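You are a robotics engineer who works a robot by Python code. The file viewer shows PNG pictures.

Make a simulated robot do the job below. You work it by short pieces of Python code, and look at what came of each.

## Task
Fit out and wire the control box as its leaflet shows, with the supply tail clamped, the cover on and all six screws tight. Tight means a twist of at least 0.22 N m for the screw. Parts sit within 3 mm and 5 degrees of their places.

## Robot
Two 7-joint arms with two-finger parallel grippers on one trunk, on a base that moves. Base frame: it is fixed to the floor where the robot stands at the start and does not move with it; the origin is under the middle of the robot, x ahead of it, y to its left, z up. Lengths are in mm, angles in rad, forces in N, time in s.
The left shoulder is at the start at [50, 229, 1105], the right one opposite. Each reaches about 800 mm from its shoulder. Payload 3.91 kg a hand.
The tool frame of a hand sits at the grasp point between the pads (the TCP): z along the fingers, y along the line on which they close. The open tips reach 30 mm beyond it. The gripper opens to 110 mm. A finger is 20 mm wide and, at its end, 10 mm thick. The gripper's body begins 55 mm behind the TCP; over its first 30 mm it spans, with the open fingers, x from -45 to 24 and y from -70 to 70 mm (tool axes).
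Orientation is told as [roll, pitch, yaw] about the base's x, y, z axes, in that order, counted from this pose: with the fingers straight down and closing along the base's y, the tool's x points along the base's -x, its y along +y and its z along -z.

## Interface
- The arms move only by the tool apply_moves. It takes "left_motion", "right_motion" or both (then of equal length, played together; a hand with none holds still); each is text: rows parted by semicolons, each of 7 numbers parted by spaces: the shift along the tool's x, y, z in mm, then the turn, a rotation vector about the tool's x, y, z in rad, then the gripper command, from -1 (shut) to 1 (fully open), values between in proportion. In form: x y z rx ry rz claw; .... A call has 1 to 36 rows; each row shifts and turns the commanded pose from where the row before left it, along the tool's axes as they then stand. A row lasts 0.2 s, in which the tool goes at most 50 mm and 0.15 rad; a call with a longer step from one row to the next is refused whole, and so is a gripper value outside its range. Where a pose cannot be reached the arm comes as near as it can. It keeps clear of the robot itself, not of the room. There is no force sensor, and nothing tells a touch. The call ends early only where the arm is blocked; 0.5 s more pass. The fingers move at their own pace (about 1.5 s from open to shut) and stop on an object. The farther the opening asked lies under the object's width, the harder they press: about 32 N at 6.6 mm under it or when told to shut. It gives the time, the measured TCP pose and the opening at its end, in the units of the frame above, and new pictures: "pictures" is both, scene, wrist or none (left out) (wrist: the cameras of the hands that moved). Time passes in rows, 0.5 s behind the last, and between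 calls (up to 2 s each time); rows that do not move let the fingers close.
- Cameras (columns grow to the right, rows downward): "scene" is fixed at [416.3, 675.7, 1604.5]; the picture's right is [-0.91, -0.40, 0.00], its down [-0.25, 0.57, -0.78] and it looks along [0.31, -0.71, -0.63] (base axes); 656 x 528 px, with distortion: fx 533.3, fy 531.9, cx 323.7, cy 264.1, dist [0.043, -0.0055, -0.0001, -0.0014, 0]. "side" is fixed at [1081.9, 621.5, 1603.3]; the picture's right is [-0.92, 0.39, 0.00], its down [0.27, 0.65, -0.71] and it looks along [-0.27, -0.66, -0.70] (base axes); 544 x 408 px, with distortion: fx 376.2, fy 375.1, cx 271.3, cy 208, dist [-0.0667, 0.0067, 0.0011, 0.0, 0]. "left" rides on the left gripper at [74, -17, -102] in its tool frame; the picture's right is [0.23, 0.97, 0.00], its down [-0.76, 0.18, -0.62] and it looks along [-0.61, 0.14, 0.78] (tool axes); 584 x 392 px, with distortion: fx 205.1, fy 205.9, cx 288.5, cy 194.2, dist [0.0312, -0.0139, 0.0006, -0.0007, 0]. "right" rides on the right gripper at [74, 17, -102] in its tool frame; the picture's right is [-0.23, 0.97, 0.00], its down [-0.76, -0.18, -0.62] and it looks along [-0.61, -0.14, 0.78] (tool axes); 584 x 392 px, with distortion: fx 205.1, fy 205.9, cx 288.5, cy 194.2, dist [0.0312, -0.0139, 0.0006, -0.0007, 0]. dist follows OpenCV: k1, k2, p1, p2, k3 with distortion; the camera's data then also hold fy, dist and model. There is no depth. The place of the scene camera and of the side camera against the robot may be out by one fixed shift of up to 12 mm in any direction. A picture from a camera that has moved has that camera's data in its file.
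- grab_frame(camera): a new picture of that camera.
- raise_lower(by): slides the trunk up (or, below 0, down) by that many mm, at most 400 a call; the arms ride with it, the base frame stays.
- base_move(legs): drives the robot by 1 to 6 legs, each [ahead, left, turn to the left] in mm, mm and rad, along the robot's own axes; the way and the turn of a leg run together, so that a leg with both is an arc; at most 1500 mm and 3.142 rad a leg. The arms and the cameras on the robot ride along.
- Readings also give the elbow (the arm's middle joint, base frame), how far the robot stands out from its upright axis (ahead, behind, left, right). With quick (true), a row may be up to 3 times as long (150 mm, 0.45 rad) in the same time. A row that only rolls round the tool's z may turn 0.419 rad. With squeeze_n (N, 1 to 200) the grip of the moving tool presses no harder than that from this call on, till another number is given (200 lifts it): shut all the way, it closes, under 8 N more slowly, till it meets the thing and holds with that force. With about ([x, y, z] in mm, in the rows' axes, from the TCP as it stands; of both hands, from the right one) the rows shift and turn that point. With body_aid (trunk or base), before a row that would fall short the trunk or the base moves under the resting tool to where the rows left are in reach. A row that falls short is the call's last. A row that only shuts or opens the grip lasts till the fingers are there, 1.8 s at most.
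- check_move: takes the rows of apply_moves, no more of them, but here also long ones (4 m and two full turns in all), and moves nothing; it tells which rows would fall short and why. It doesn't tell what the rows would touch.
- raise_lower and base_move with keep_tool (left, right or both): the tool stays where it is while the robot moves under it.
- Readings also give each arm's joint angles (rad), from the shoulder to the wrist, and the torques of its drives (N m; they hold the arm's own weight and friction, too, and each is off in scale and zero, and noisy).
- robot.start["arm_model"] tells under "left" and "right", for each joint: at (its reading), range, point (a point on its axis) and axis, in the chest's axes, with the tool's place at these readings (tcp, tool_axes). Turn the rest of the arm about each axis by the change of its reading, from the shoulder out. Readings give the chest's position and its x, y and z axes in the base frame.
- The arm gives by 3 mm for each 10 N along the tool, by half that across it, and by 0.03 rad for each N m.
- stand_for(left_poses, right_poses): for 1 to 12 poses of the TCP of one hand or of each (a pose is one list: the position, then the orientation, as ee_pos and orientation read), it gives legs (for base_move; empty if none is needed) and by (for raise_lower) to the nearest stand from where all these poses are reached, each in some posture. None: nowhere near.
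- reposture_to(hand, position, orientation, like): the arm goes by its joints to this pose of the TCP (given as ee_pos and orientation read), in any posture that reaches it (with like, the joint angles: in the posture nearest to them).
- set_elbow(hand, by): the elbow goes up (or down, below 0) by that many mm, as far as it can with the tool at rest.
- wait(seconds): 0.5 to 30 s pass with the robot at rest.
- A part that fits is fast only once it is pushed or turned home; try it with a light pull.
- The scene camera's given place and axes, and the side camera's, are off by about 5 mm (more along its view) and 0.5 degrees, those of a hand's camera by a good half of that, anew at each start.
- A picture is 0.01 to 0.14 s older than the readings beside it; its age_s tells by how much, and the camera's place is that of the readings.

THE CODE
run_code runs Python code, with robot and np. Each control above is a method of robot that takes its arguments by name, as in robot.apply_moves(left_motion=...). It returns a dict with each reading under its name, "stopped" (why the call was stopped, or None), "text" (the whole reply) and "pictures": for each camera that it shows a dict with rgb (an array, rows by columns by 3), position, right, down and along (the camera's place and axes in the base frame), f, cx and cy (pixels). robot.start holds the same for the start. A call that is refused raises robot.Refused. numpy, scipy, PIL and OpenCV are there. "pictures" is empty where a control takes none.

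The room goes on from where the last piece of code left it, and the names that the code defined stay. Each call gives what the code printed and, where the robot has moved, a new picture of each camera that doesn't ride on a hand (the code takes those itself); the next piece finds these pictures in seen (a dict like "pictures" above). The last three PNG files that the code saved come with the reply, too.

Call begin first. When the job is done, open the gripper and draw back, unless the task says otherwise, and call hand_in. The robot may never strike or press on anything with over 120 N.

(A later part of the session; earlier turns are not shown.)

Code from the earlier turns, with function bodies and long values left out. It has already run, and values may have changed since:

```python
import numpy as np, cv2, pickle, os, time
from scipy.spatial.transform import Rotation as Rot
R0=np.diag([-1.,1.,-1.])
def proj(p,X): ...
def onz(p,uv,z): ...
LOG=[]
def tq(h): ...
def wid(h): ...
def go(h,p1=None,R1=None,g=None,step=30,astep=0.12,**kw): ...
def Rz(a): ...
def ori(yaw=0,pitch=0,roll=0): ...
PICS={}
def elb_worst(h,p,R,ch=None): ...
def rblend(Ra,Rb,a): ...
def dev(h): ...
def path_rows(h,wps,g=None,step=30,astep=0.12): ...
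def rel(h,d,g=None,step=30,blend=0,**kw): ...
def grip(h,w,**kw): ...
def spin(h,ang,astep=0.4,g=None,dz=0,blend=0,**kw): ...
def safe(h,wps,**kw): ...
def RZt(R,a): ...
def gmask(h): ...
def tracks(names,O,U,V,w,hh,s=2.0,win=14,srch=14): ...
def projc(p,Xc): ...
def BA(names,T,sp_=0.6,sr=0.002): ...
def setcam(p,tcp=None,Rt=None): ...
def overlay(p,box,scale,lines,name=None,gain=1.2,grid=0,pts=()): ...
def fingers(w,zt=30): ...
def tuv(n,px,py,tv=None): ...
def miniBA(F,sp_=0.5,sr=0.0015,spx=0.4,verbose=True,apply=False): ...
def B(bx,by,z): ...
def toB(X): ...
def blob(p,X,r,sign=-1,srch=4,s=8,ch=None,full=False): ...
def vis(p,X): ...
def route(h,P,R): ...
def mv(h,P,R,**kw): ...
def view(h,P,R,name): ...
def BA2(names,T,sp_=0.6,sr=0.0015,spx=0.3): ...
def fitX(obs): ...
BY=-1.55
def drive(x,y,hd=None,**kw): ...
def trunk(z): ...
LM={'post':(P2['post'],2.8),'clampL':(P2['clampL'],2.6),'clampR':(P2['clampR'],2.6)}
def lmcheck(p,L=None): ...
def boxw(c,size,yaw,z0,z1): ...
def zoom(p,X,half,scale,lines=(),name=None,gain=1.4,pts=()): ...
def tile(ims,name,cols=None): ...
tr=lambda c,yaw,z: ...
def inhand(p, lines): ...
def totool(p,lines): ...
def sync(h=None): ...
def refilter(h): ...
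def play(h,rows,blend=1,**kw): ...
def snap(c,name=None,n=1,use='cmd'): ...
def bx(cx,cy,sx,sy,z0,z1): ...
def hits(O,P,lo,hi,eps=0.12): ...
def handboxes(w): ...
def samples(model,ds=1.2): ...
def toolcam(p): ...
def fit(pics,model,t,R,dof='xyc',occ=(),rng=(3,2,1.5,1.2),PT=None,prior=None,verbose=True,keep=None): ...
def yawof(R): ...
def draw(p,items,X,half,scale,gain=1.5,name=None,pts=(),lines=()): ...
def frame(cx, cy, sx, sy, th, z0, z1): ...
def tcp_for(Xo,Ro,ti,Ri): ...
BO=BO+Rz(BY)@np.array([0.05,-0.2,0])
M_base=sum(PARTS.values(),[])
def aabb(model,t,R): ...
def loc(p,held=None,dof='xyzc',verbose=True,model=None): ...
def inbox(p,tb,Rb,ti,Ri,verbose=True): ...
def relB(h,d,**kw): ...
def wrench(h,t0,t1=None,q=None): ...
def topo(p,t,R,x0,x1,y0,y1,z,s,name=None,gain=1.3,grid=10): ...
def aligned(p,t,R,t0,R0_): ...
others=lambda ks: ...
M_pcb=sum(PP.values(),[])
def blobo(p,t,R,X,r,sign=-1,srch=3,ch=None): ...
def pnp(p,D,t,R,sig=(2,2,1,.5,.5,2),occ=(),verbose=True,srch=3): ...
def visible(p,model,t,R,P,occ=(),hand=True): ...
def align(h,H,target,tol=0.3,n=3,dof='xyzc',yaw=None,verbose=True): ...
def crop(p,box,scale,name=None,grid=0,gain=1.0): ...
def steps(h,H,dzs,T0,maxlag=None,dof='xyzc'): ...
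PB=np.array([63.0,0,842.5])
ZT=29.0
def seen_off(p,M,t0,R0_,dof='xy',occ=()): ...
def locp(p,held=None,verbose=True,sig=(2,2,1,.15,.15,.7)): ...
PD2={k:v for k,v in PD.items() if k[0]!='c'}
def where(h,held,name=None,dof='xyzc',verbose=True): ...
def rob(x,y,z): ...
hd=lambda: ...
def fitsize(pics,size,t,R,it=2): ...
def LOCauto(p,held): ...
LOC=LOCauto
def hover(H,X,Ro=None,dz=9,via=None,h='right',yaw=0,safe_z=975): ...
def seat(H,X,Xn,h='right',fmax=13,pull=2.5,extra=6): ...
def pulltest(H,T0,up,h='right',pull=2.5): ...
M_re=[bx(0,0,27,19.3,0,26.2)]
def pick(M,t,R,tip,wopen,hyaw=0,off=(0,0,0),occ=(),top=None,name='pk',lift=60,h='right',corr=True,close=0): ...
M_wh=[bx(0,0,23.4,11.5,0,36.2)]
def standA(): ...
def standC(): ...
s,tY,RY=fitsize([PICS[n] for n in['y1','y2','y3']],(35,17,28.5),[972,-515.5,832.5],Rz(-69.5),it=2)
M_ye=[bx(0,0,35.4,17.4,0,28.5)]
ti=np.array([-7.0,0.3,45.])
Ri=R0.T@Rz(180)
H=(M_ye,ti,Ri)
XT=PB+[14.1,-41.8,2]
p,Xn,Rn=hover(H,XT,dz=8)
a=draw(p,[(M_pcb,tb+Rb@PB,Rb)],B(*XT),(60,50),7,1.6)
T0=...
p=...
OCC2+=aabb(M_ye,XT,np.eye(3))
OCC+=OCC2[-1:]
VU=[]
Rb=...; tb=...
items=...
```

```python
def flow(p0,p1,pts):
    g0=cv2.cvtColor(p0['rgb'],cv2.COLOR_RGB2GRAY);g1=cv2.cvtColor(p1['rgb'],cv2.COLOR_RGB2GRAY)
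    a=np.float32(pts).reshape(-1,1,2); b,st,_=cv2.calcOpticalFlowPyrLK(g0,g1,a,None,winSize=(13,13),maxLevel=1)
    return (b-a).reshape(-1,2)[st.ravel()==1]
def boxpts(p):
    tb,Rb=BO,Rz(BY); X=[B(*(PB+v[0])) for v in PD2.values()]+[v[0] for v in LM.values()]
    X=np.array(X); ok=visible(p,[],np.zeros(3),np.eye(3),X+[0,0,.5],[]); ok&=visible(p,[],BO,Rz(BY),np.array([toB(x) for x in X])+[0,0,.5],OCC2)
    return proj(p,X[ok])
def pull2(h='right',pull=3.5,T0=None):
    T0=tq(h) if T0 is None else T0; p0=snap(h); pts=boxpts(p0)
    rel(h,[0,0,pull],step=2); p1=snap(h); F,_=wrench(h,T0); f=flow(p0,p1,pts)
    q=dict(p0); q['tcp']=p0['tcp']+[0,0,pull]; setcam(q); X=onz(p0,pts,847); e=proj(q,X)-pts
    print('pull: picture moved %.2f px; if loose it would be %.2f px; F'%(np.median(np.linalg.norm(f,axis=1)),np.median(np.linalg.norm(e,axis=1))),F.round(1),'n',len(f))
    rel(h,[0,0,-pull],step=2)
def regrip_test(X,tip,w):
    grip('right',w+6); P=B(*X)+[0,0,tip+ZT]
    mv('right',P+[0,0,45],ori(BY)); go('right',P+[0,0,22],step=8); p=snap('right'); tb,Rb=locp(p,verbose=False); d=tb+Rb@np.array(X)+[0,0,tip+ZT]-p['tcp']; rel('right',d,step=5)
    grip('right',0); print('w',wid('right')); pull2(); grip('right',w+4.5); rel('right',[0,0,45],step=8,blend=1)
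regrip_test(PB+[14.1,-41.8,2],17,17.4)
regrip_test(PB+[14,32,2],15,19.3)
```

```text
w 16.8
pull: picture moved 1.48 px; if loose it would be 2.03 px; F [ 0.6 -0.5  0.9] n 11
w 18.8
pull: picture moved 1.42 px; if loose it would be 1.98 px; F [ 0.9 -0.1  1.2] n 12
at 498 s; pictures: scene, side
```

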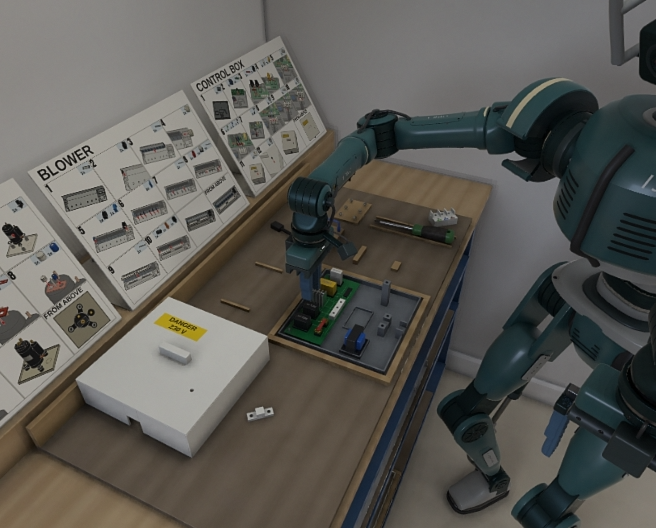

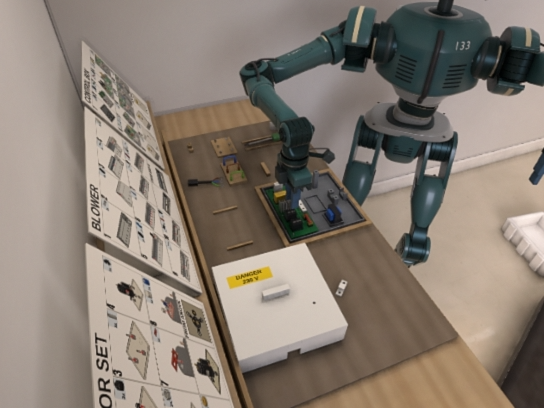

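```python
X=PB+[14,32,2]; tip=15
p=snap('right'); tb,Rb=locp(p); d=tb+Rb@np.array(X)+[0,0,tip+ZT]-p['tcp']; rel('right',[d[0],d[1],d[2]+22],step=8)
p=snap('right'); tb,Rb=locp(p); d=tb+Rb@np.array(X)+[0,0,tip+ZT]-p['tcp']; rel('right',d,step=5)
grip('right',0); T0=tq('right'); ims=[]
for dz in(0,2,2,2):
    if dz: rel('right',[0,0,dz],step=2)
    p=snap('right'); tb,Rb=locp(p,sig=(3,3,5,2,2,1)); print(dz,'tcp in box',(Rb.T@(p['tcp']-tb)).round(2),'meas',p['meas'][0],'F',wrench('right',T0)[0].round(1),wid('right'))
    ims.append(crop(p,(170,60,430,220),3.3,gain=1.8))
tile([ims[0],ims[-1]],'a.png')
```

```text
pnp 7 marks, shift [-0.23 -0.43  0.95 -0.02  0.01 -0.19] max res 0.17 []
pnp 7 marks, shift [-0.54 -0.37  1.23 -0.01 -0.   -0.16] max res 0.16 []
pnp 6 marks, shift [-0.71  0.14  1.39 -0.    0.06 -0.2 ] max res 0.14 []
0 tcp in box [ 77.42  31.43 888.27] meas [757.7 -23.1 889.5] F [0. 0. 0.] 18.7
pnp 6 marks, shift [-0.71 -0.18  3.1   0.19  0.02 -0.2 ] max res 0.11 []
2 tcp in box [ 77.46  31.75 888.19] meas [757.7 -23.8 890.1] F [-0.4  0.1  6.1] 18.7
pnp 6 marks, shift [-0.55 -0.42  4.83  0.51 -0.12 -0.21] max res 0.13 []
2 tcp in box [ 77.46  32.03 888.28] meas [758.  -24.8 892.1] F [-0.4  0.3  7.1] 18.7
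pnp 6 marks, shift [-0.6  -0.23  4.07  0.3  -0.53 -0.18] max res 0.09 []
2 tcp in box [ 77.39  31.98 888.36] meas [757.2 -23.9 892.7] F [ 0.2 -1.4  8. ] 18.7
at 503 s; pictures: scene, side, a.png
```

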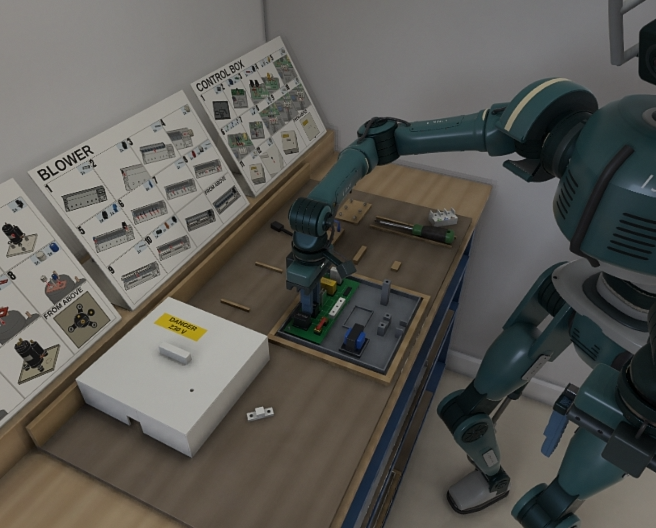

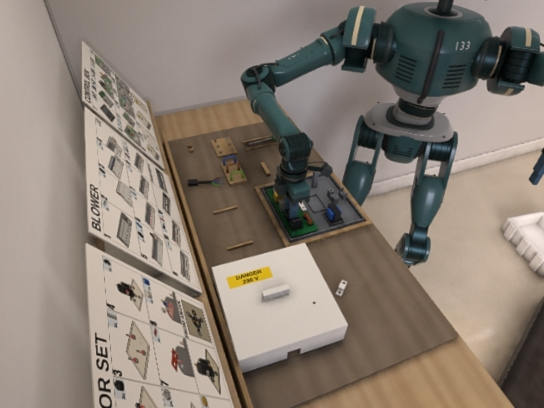

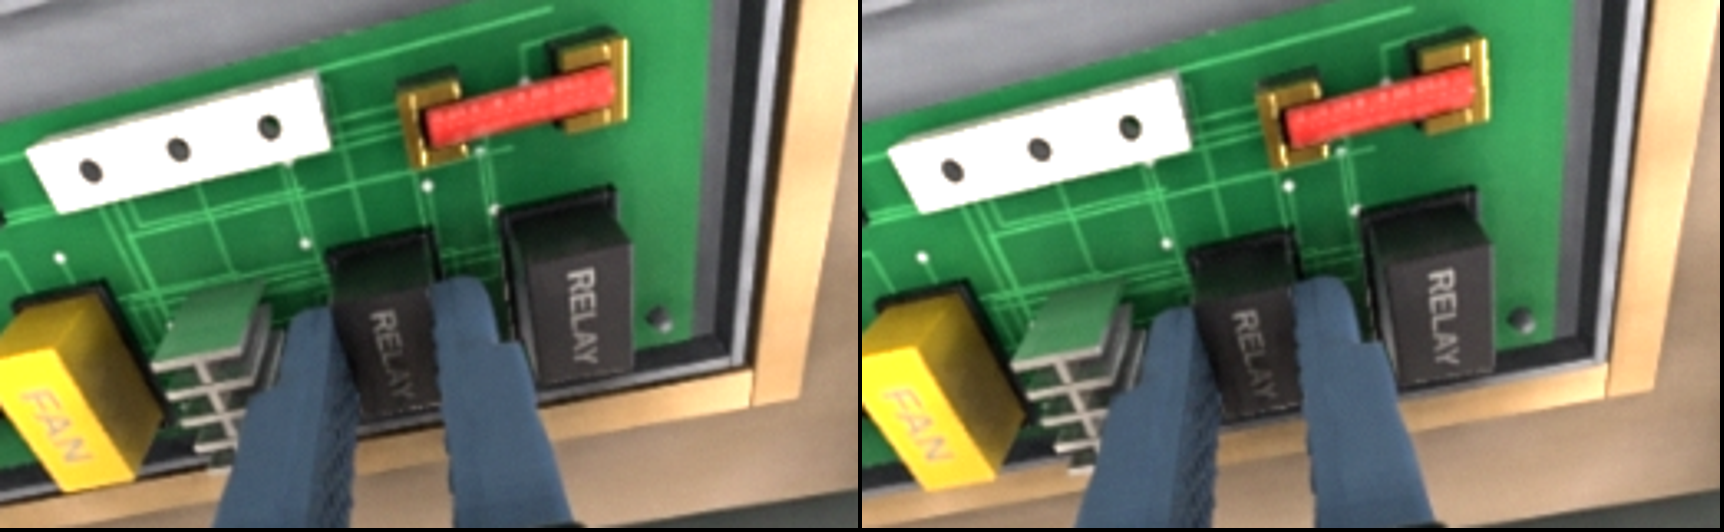

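```python
rel('right',[0,0,-6],step=2); print(wrench('right',T0)[0].round(1))
for L in LOG[-32:]:
    print(round(L['t'],1),'cmd',L['cmd'][0].round(1),'m-c',(L['meas'][0]-L['cmd'][0]).round(1),'w',L['w'],'tq',L['tq'][:6])
```

```text
[-2.8 -1.6  1.2]
465.1 cmd [762.9 -97.3 890.1] m-c [-1.1  0.7  1.1] w 21.8 tq [12.66  6.18  8.1   0.93  0.02 -0.06]
466.4 cmd [762.9 -97.3 920.1] m-c [-1.4 -0.8  0.1] w 21.8 tq [13.51  4.87  8.1   0.42 -0.03  0.02]
467.4 cmd [762.9 -97.3 970.1] m-c [ 0.1 -1.1  0.4] w 21.8 tq [12.6   4.14  7.7   0.11 -0.09 -0.02]
469.0 cmd [762.9 -97.5 970.1] m-c [ 0.  -0.9  0.2] w 109.7 tq [13.27  4.77  7.88  0.48 -0.07  0.  ]
470.1 cmd [699.9 -53.8 945. ] m-c [-1.1 -2.1 -0.1] w 109.7 tq [14.3   3.49  7.82  0.87  0.04  0.04]
475.8 cmd [739.9 -54.9 945. ] m-c [0.3 0.3 0.2] w 109.7 tq [13.92  3.61  8.11  0.54 -0.07 -0.09]
479.0 cmd [738.8 -94.9 945. ] m-c [-1.2 -0.1 -0.1] w 109.7 tq [12.81  4.48  8.11  0.16  0.05  0.05]
480.4 cmd [738.7 -94.9 945. ] m-c [-1.1 -0.2 -0.1] w 22.9 tq [12.97  4.26  8.    0.42 -0.02 -0.03]
483.6 cmd [755.8 -97.2 935.5] m-c [-1.6 -0.   1.8] w 22.9 tq [13.88  3.31  8.29  0.02  0.07  0.07]
484.5 cmd [755.8 -97.2 912.5] m-c [ 0.3  1.  -0.8] w 22.9 tq [12.8   3.98  7.92  0.5  -0.09 -0.07]
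485.8 cmd [754.7 -97.5 890.8] m-c [ 0.9  0.7 -0.6] w 22.9 tq [12.81  4.55  7.89  0.46 -0.02 -0.08]
486.4 cmd [754.7 -97.5 890.8] m-c [ 0.9  0.7 -0.6] w 16.8 tq [13.05  4.58  7.95  0.68  0.02  0.01]
487.1 cmd [754.7 -97.5 894.3] m-c [-1.3 -0.2  0.5] w 16.8 tq [13.6   4.92  8.09  0.58  0.06  0.04]
487.8 cmd [754.7 -97.5 890.8] m-c [-0.7  0.   0.1] w 16.8 tq [12.53  4.38  7.71  0.59  0.18 -0.01]
488.3 cmd [754.7 -97.5 890.8] m-c [-0.9  0.  -0. ] w 21.7 tq [12.96  4.52  7.95  0.41  0.05  0.  ]
489.8 cmd [754.7 -97.5 935.8] m-c [-1.   0.2 -1.1] w 21.7 tq [13.05  4.37  7.89  0.27  0.08  0.04]
490.4 cmd [754.7 -97.5 935.8] m-c [-1.   0.1 -1.2] w 24.8 tq [13.38  4.22  8.09  0.4   0.   -0.02]
491.5 cmd [757.7 -23.4 933.5] m-c [-1.1 -1.3  0. ] w 24.8 tq [15.67  3.33  8.16  0.7  -0.12 -0.1 ]
492.4 cmd [757.7 -23.4 910.5] m-c [-0.1 -0.6  0.1] w 24.8 tq [15.98  2.88  7.91  0.81 -0.05 -0.07]
493.9 cmd [756.9 -23.  889.2] m-c [-1.4  1.5  0.7] w 24.8 tq [16.56  3.29  8.19  0.66  0.04 -0.01]
494.4 cmd [756.9 -23.  889.2] m-c [-0.5 -0.5 -0.5] w 18.8 tq [16.26  3.49  8.14  0.95  0.01 -0.18]
495.1 cmd [756.9 -23.  892.7] m-c [-0.4  0.5 -1.6] w 18.8 tq [16.95  3.78  8.35  0.7   0.03 -0.03]
495.8 cmd [756.9 -23.  889.2] m-c [-0.6 -0.4 -0.8] w 18.8 tq [16.13  2.92  7.86  0.64 -0.04 -0.06]
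496.4 cmd [756.9 -23.  889.2] m-c [-0.7 -0.4 -0.8] w 23.8 tq [16.3   3.33  7.91  0.72 -0.01 -0.03]
498.1 cmd [756.9 -23.  934.2] m-c [-1.2 -0.6 -0.9] w 23.8 tq [16.72  2.35  8.14  0.31  0.    0.05]
499.3 cmd [757.8 -23.8 911.6] m-c [-1.4  1.4  0.2] w 23.8 tq [16.46  2.59  7.8   0.46 -0.08 -0.03]
500.8 cmd [757.5 -24.1 889.7] m-c [ 0.3  0.5 -0.6] w 23.8 tq [15.96  2.95  7.8   0.75 -0.11 -0.06]
501.4 cmd [757.5 -24.1 889.7] m-c [ 0.2  1.  -0.2] w 18.7 tq [16.85  3.17  7.91  0.49 -0.04  0.08]
501.9 cmd [757.5 -24.1 891.7] m-c [ 0.2  0.3 -1.6] w 18.7 tq [19.6   3.14  9.72  1.18 -0.04  0.06]
502.6 cmd [757.5 -24.1 893.7] m-c [ 0.5 -0.7 -1.6] w 18.7 tq [19.6   2.95 10.28  1.25  0.09  0.01]
503.1 cmd [757.5 -24.1 895.7] m-c [-0.3  0.2 -3. ] w 18.7 tq [19.73  3.87 10.87  1.2   0.2  -0.15]
504.0 cmd [757.5 -24.1 889.7] m-c [ 1.2  0.7 -1. ] w 18.6 tq [16.4   2.82  8.27  1.54  0.41  0.  ]
at 504 s; pictures: scene, side
```

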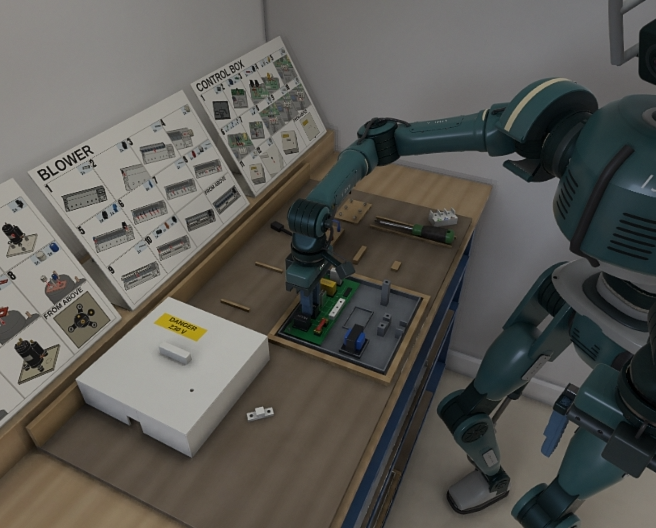

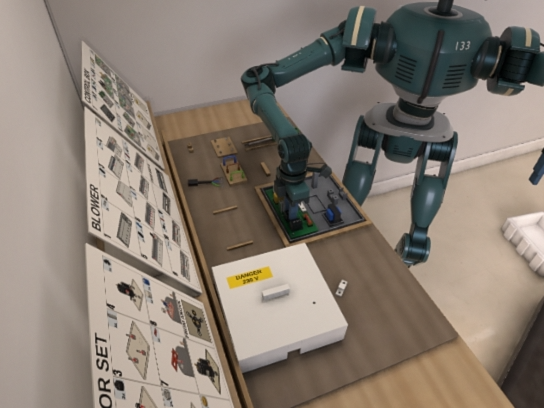

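```python
def rz(p,sig=(3,3,5,2,2,1)):
    tb,Rb=locp(p,sig=sig,verbose=False); return Rb.T@(p['tcp']-tb)
def goto_box(X,yaw=BY,h='right',high=45,tol=.35,n=3,held=None):
    """bring the TCP to box point X by sight"""
    P=B(*X); mv(h,P+[0,0,high],ori(yaw)); go(h,P+[0,0,20],step=8)
    p=snap(h); tb,Rb=LOC(p,held); rel(h,tb+Rb@np.array(X)-p['tcp'],step=5)
    for i in range(n):
        p=snap(h); tb,Rb=LOC(p,held); d=tb+Rb@np.array(X)-p['tcp']
        if np.abs(d[:2]).max()<tol: break
        rel(h,d*[.8,.8,.5])
    print('at',(-d).round(2))
def test_pull(dzs=(2,1.5)):
    T0=tq('right'); a=rz(snap('right'))
    for dz in dzs:
        rel('right',[0,0,dz],step=2); b=rz(snap('right')); print('   pull',dz,'moved against box',(b-a).round(2),'F',wrench('right',T0)[0].round(1))
    rel('right',[0,0,-sum(dzs)],step=2); return (b-a)[2]<0.8
def retest(X,tip,w):
    if abs(wid('right')-w-6)>1: grip('right',w+6)
    goto_box(np.array(X)+[0,-.25,tip+ZT]); grip('right',0); print('w',wid('right')); ok=test_pull(); print('FAST' if ok else 'LOOSE')
    return ok
def leave(w): grip('right',w+4.5); rel('right',[0,0,45],step=8,blend=1)
leave(19.3)
if retest(PB+[14,32,2],15,19.3):
    leave(19.3)
    ok=retest(PB+[14.1,-41.8,2],17,17.4)
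```

```text
at [-0.56  0.24 -0.01]
w 18.8
   pull 2 moved against box [ 0.02  0.02 -0.01] F [ 0.4 -0.4  6.1]
   pull 1.5 moved against box [0.21 0.04 3.62] F [1.8 3.8 0.6]
LOOSE
at 514 s; pictures: scene, side
```

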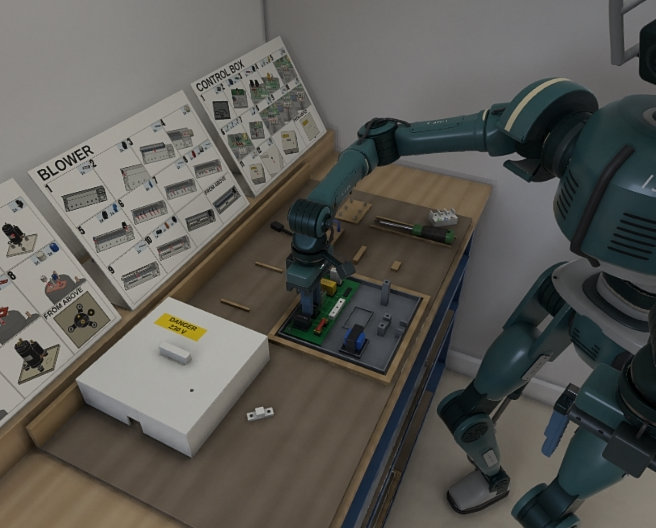

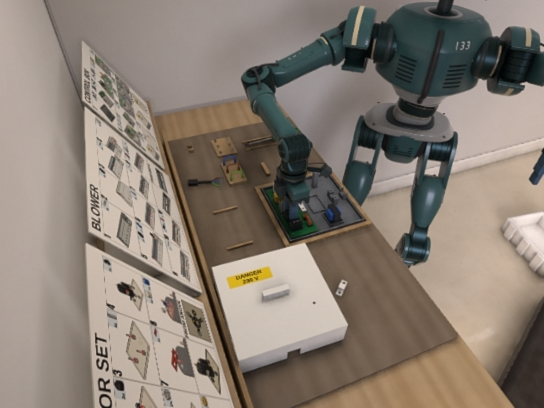

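```python
def push_check(d=4,pull=1.7):
    T0=tq('right'); a=rz(snap('right')); rel('right',[0,0,-d],step=2); b=rz(snap('right')); print('   push: moved',(b-a).round(2),'F',wrench('right',T0)[0].round(1))
    up=d+(b-a)[2]; rel('right',[0,0,up],step=2); rel('right',[0,0,pull],step=2); c=rz(snap('right')); print('   light pull: moved',(c-b).round(2),'F',wrench('right',T0)[0].round(1))
    rel('right',[0,0,-pull-3],step=2); rel('right',[0,0,2.5],step=2)
push_check(); leave(19.3)
grip('right',23.5); goto_box(PB+[14.1,-41.8-.25,2+17+ZT]); grip('right',0); push_check(); leave(17.4)
standC()
```

```text
push: moved [-0.07 -0.07 -0.75] F [-0.  -1.  -9.1]
   light pull: moved [-0.05 -0.48  0.64] F [ 1.1 -0.1  2.3]
at [-0.04 -0.29  0.16]
   push: moved [-0.02  0.01 -0.  ] F [  0.    1.3 -11.1]
   light pull: moved [0.04 0.02 0.  ] F [-1.3 -3.1  4.4]
left [563.5, 320.2, 1108.0] [0.004, 0.002, 0.593] w 110.0 q [1.76, 1.09, -1.43, 1.87, -1.39, 1.84, -1.98] elb [310.1, 458.4, 1218.0]
right [736.3, -134.2, 1041.2] [0.003, -0.002, -0.657] w 21.6 q [1.48, 0.69, -1.29, 1.68, -1.62, 1.79, -1.27] elb [615.3, -400.5, 1164.6]
t 535.0 base [222.6, -69.5, 0.238] chest [224.8, -70.8, 1182.6] out [540.0, 295.0, 560.0, 480.0]
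at 535 s; pictures: scene, side
```

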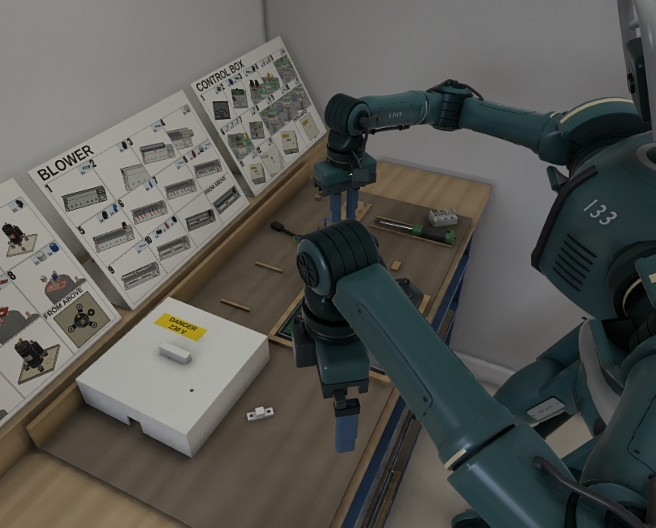

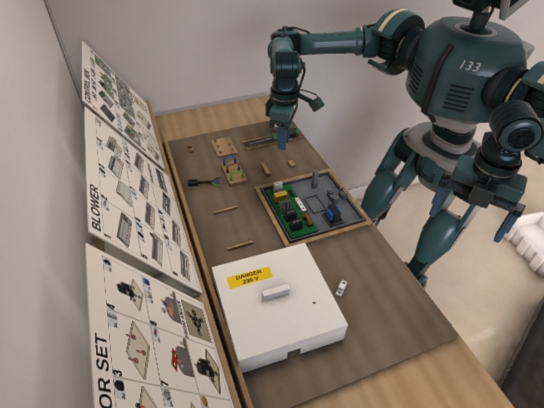

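```python
grip('right',25.5); goto_box(PB+[14,32-.25,2+15+ZT]); grip('right',0)
T0=tq('right'); p0=snap('right'); a=rz(p0)
for dz in(1,1):
    rel('right',[0,0,dz],step=2); p1=snap('right'); print((rz(p1)-a).round(2),np.median(np.linalg.norm(flow(p0,p1,boxpts(p0)),axis=1)).round(2),wrench('right',T0)[0].round(1))
rel('right',[0,0,-6],step=2); p1=snap('right'); print((rz(p1)-a).round(2),wrench('right',T0)[0].round(1)); rel('right',[0,0,3.5],step=2)
```

```text
!! dev right [-0.8  4.1  0.5] [-0.39  0.24  0.23]
at [ 0.04 -0.4  -0.14]
[ 0.02 -0.21 -0.14] 0.21 [-0.6  2.4  1.8]
[ 0.04 -0.18 -0.17] 0.16 [1.9 2.2 4.6]
[-0.04 -0.16 -0.08] [  3.5   4.8 -10. ]
at 544 s; pictures: scene, side
```

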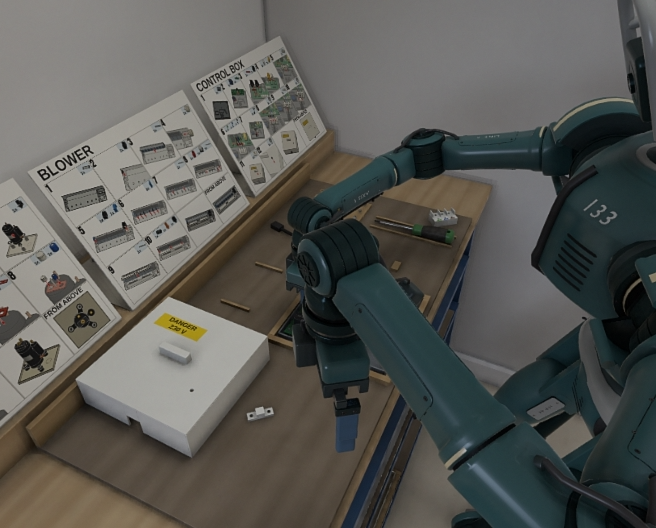

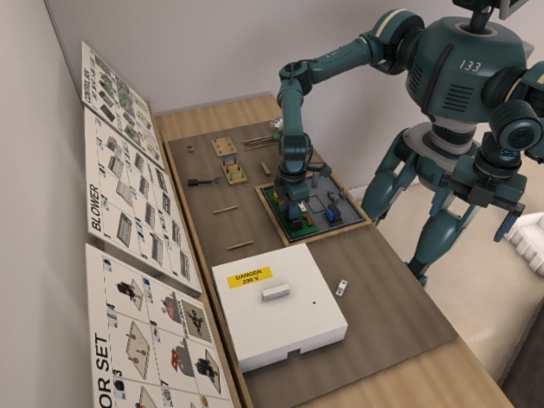

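```python
leave(19.3); rel('right',[0,0,45],blend=1)
TD={}
for i,y in enumerate((18,0,-18)):
    TD['w%d'%i]=(np.array([11,y,18.]),2.2,-1,None); TD['s%d'%i]=(np.array([-7,y,18.]),2.7,-1,None)
def tbmodel(hw=8): return [bx(0,0,36,62,0,18)]+[bx(-8,y,20,1.6,18,18+hw) for y in(30.2,9,-9,-30.2)]
M_tb=tbmodel(); tT=np.array([598.3,-481.7,832.5]); RT=Rz(128.3)
VT=[]
for n in['r1','r2','r3','r4']:
    t,R=pnp(PICS[n],TD,tT,RT,sig=(2,2,.3,.1,.1,2),occ=M_tb[:1]); print(t.round(2),yawof(R)); VT.append(aligned(PICS[n],t,R,tT,RT))
for k,b in enumerate(M_tb):
    t,_=fit(VT,[b],tT,RT,'xyz',occ=[x for x in M_tb if x is not b],keep=(lambda P:P[:,2]>18.5) if k else None,verbose=False); print(k,(RT.T@(t-tT)).round(2))
tile([draw(q,[(M_tb,tT,RT)],tT+[0,0,15],(55,45),7,1.0,pts=[tT+RT@v[0] for v in TD.values()]) for q in VT],'a.png',2)
```

```text
pnp 4 marks, shift [-1.56 -1.57 -0.11  0.   -0.    0.59] max res 0.61 []
[ 600.52 -481.94  832.39] 128.8854558254012
pnp 6 marks, shift [-0.24 -0.42 -0.07  0.   -0.   -0.07] max res 0.17 []
[ 598.78 -481.63  832.43] 128.23399974875286
pnp 6 marks, shift [-0.41 -0.73 -0.03 -0.   -0.   -0.34] max res 0.27 []
[ 599.12 -481.58  832.47] 127.95665091368653
pnp 6 marks, shift [-0.96 -0.84 -0.08  0.    0.01  0.01] max res 0.25 []
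[ 599.56 -481.93  832.42] 128.311655961904
0 [ 0.93  0.   -0.05]
1 [ 1.13 -0.88  2.34]
2 [ 0.81 -0.06  2.85]
3 [0.89 0.15 2.61]
4 [ 1.34 -0.92  0.75]
at 547 s; pictures: scene, side, a.png
```

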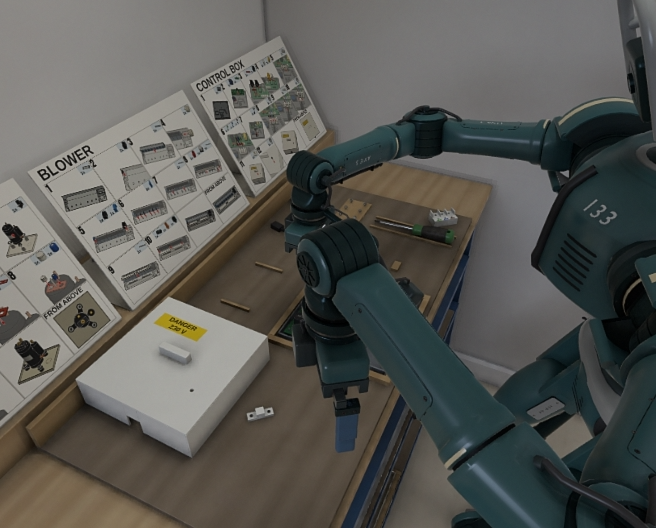

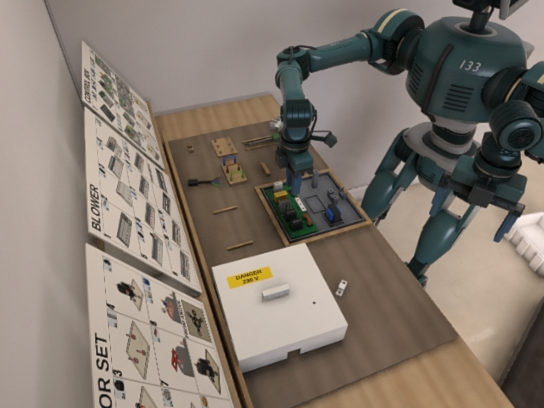

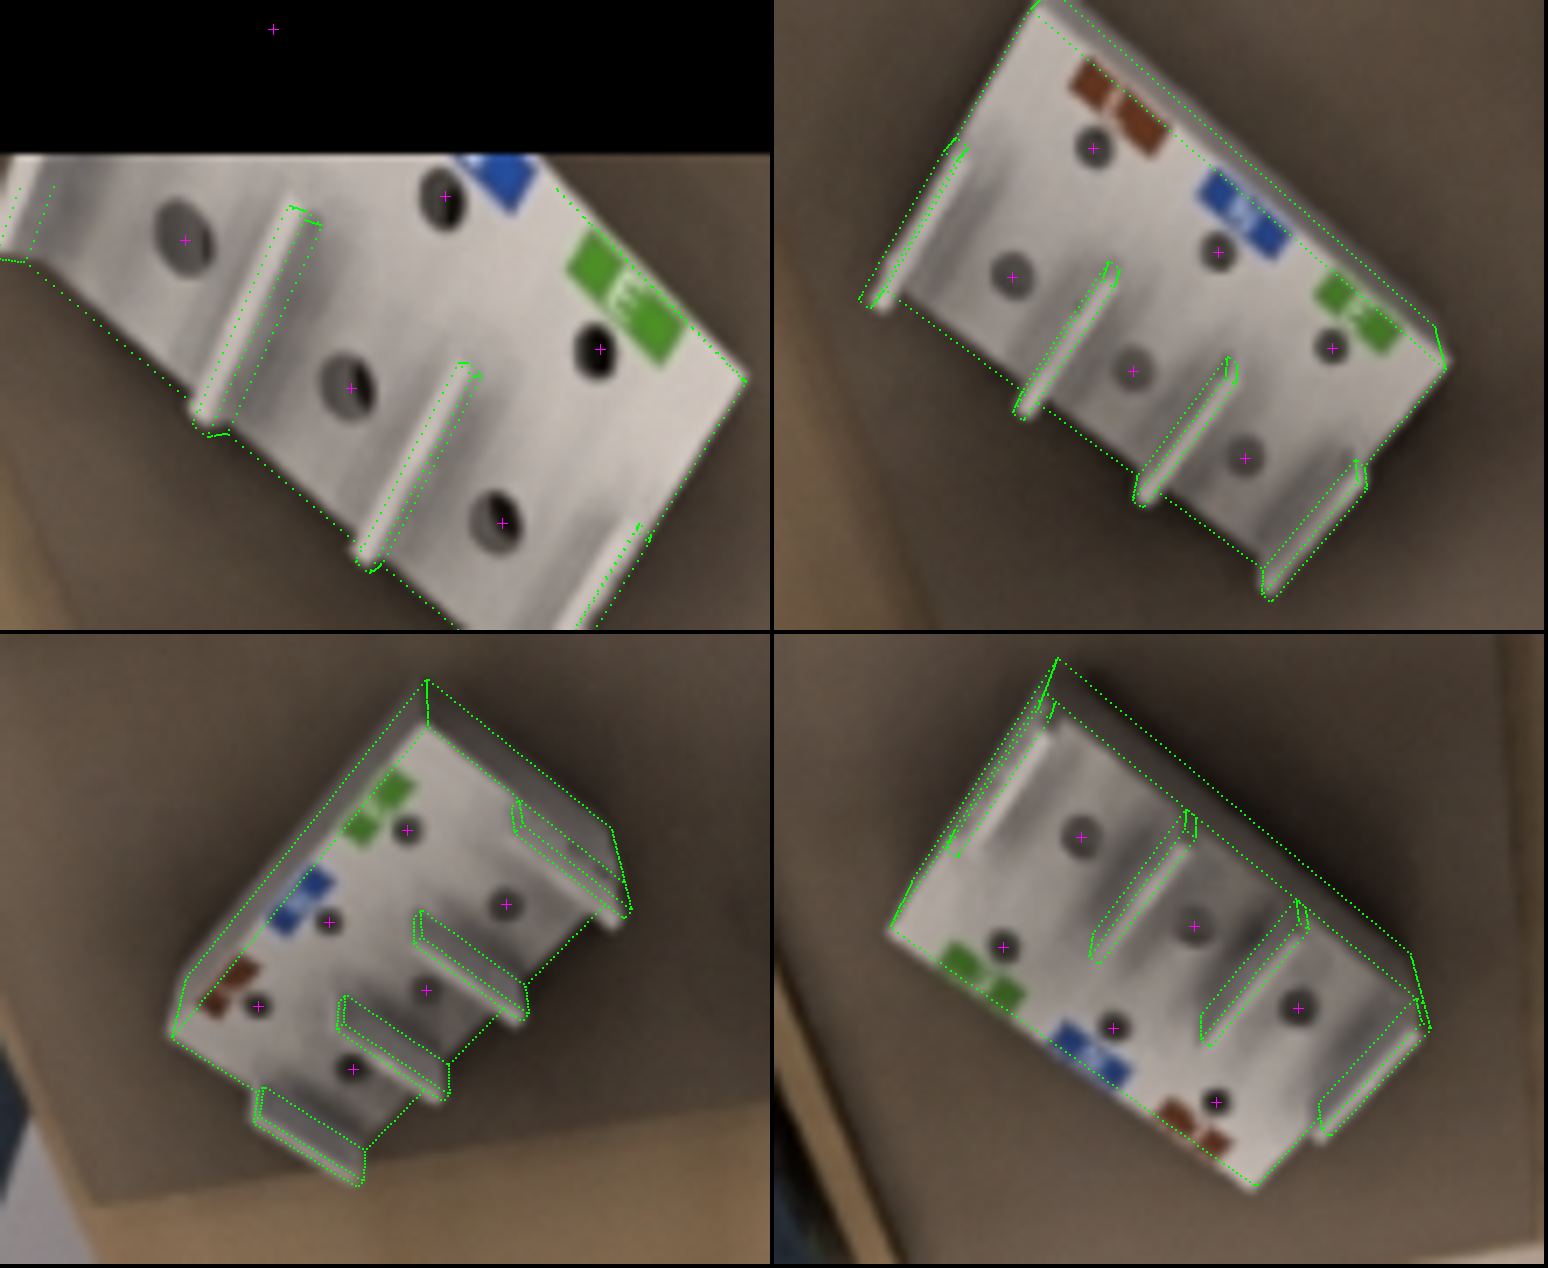

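```python
for k in TD: TD[k][0][0]-=1.0
M_tb=[bx(0,0,36,62,0,18)]+[bx(-8,y,20,1.7,18,28.3) for y in(29.4,9,-9,-29.4)]
tT=np.array([599.4,-481.8,832.5])+RT@np.array([.93,0,0])
mv('right',[680,-330,985],ori(-120))
ti,Ri,q=pick(M_tb,tT,Rz(-231.7),8.5,72,name='tb',lift=95)
pt=toolcam(q); ti2,Ri2=pnp(pt,TD,ti,Ri,sig=(1,1,.7,.2,.2,.5),occ=M_tb); print(ti2,np.degrees(Rot.from_matrix(R0@Ri2).as_rotvec()))
draw(pt,[(M_tb,ti2,Ri2)],ti2-[0,0,15],(70,45),9,1.0,'a.png',pts=[ti2+Ri2@v[0] for v in TD.values()]);
```

```text
fit t [ 597.72 -480.98  832.5 ] n 255 / 500 res 0.31
  yaw 128.18
fit t [ 597.   -480.94  832.5 ] n 262 / 497 res 0.31
  left over [-0.77 -0.01  0.05]
  width 61.0
  width 61.0
fit t [ 0.13  0.1  37.5 ] n 219 / 464 res 0.33
  in hand [ 0.13  0.1  37.5 ] shift [0.13 0.1  0.  ]
pnp 6 marks, shift [-0.15  0.16  0.13 -0.03  0.02  0.1 ] max res 0.18 []
[ 0.27928231  0.24737804 37.36551448] [-0.03364608  0.01793123  0.09506257]
at 564 s; pictures: scene, side, a.png
```

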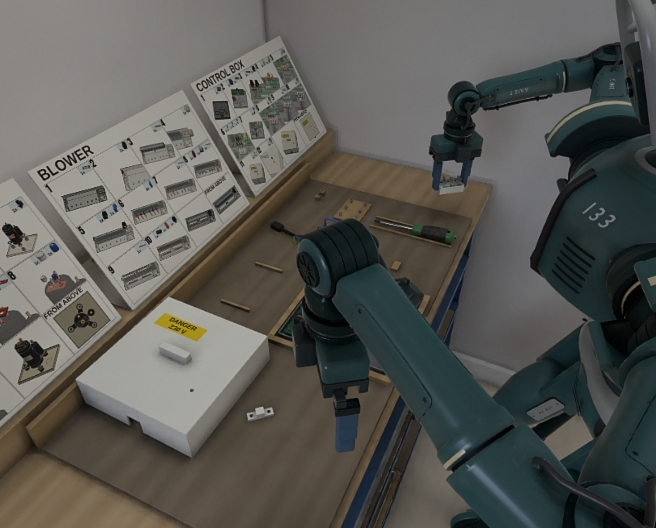

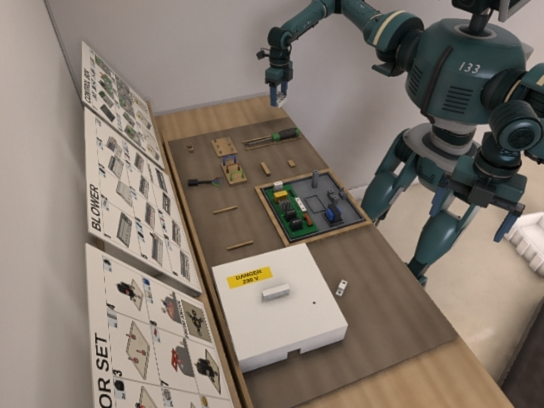

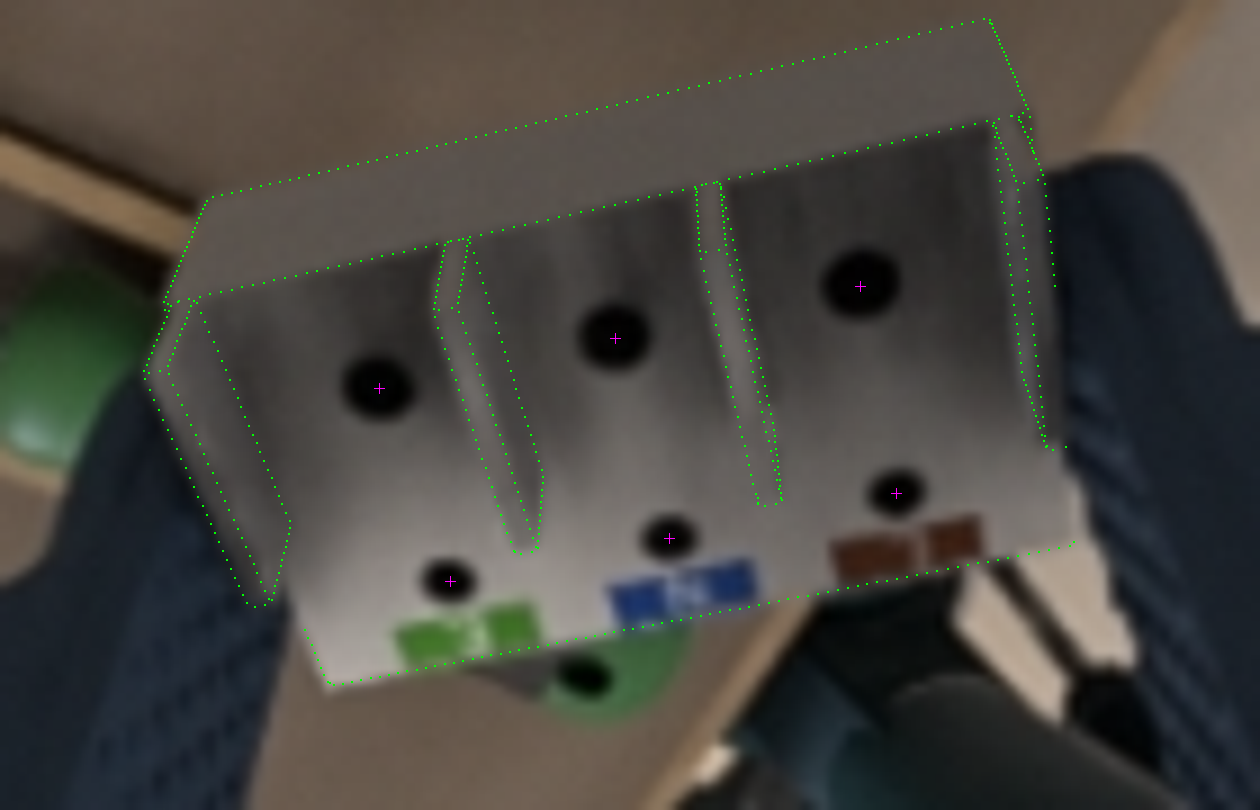

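```python
ti=ti2; Ri=R0.T; H=(M_tb,ti,Ri); XT=np.array([-14.0,0,836.4])
LOC=lambda p,held: loc(p,held,'xyzc',False)
mv('right',[660,-280,990],ori(-110))
p,Xn,Rn=hover(H,XT,dz=8.5); tb,Rb=p['box']
a=draw(p,[(M_base,tb,Rb)],B(-30,0,850),(110,70),5,1.4)
tb2,Rb2=locp(p,H); inbox(p,tb2,Rb2,ti,Ri)
if np.abs(Xn-XT)[:2].max()<0.5:
    p,Xc,T0,gone=seat(H,XT,Xn,extra=7)
tile([a,zoom(p,B(-30,0,850),(110,70),5,[],None,1.4)],'a.png',1)
```

```text
part [-12.87   0.4  868.18] yaw -0.30 | true-cmd [1.03 0.41 1.17] true-meas [-0.05  0.81  0.05] w 61.0
part [-12.99   0.35 845.46] yaw -0.34 | true-cmd [2.05 0.73 0.44] true-meas [ 0.13 -0.14  1.52] w 61.0
part [-14.08  -0.57 844.92] yaw 0.19 | true-cmd [1.91 0.17 0.46] true-meas [-0.53  1.37  0.18] w 61.0
part [-14.51  -0.22 844.84] yaw 0.18 | true-cmd [1.43 0.08 0.39] true-meas [-0.13 -0.37  0.2 ] w 61.0
part [-14.6   -0.07 844.68] yaw 0.16 | true-cmd [0.93 0.06 0.19] true-meas [-0.22 -0.22  0.05] w 61.0
pnp 4 marks, shift [-0.79 -0.86  0.35 -0.01  0.   -0.3 ] max res 0.13 []
part in box [-14.48   0.36 844.17] rot [-0.02  0.02  0.3 ]
at 575 s; pictures: scene, side, a.png
```

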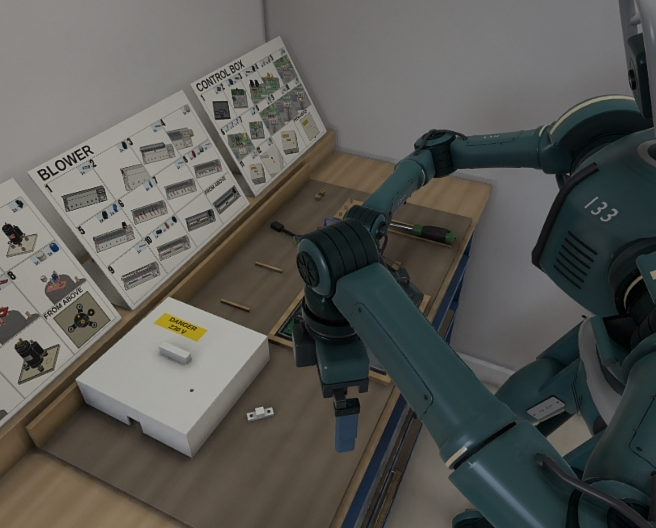

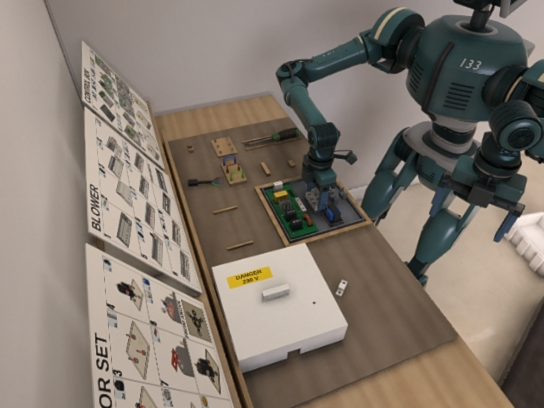

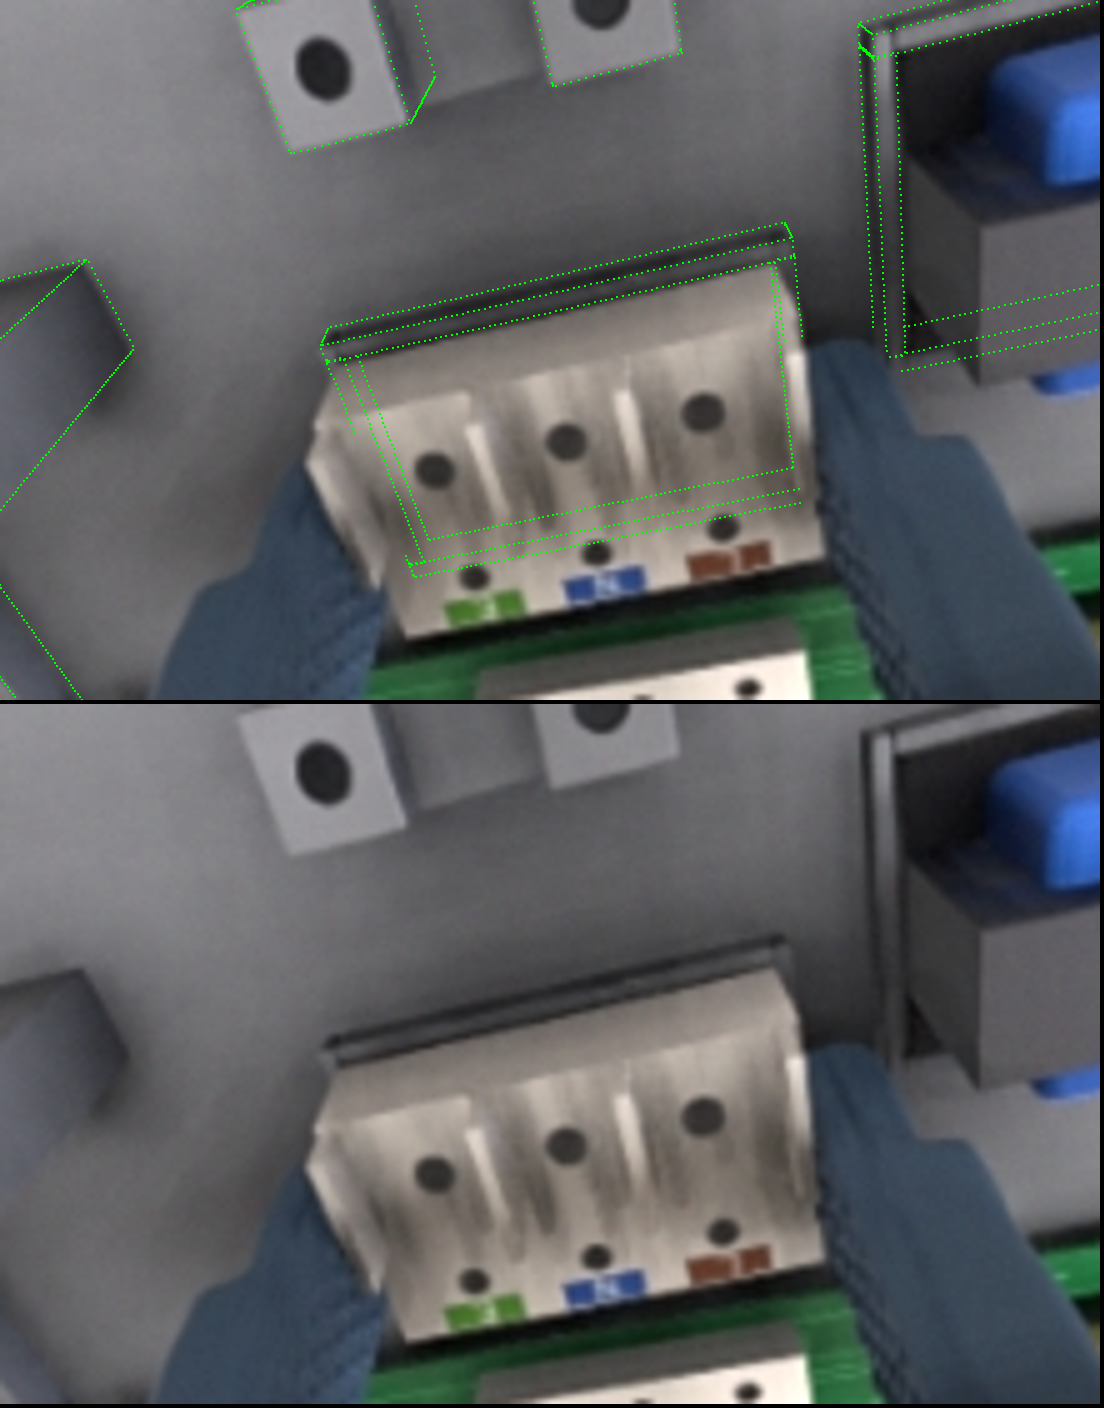

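```python
p,Xc,T0,gone=seat(H,XT,Xn,extra=7)
zoom(p,B(-30,0,850),(110,70),5,[],'a.png',1.4);
```

```text
down 2.0 part [-15.86   0.44 843.16] yaw 0.30 lagm 1.7 F [-0.6 -1.4 -0.4] M [ 0.27 -0.23 -0.08]
down 4.0 part [-14.05   0.02 841.83] yaw 0.16 lagm 1.7 F [-1.4 -1.5 -1.9] M [ 0.22 -0.11 -0.01]
down 6.0 part [-13.92   0.08 837.65] yaw 0.01 lagm -0.4 F [-0.5  3.2 -0.5] M [-0.52  0.18 -0.02]
down 8.0 part [-13.98   0.07 837.23] yaw -0.10 lagm -0.3 F [-0.5  4.2 -2. ] M [-0.34  0.1   0.07]
down 10.0 part [-13.77   0.01 836.01] yaw -0.12 lagm 1.3 F [-2.4  5.4 -4.4] M [-0.71  0.25 -0.01]
down 12.0 part [-13.59  -0.27 836.05] yaw -0.11 lagm 3.3 F [ -1.7   5.5 -10.4] M [-0.55 -0.09  0.06]
down 14.0 part [-13.58  -0.17 836.09] yaw -0.09 lagm 5.3 F [ -2.6   6.1 -16.9] M [-0.47 -0.38  0.02]
at 579 s; pictures: scene, side, a.png
```

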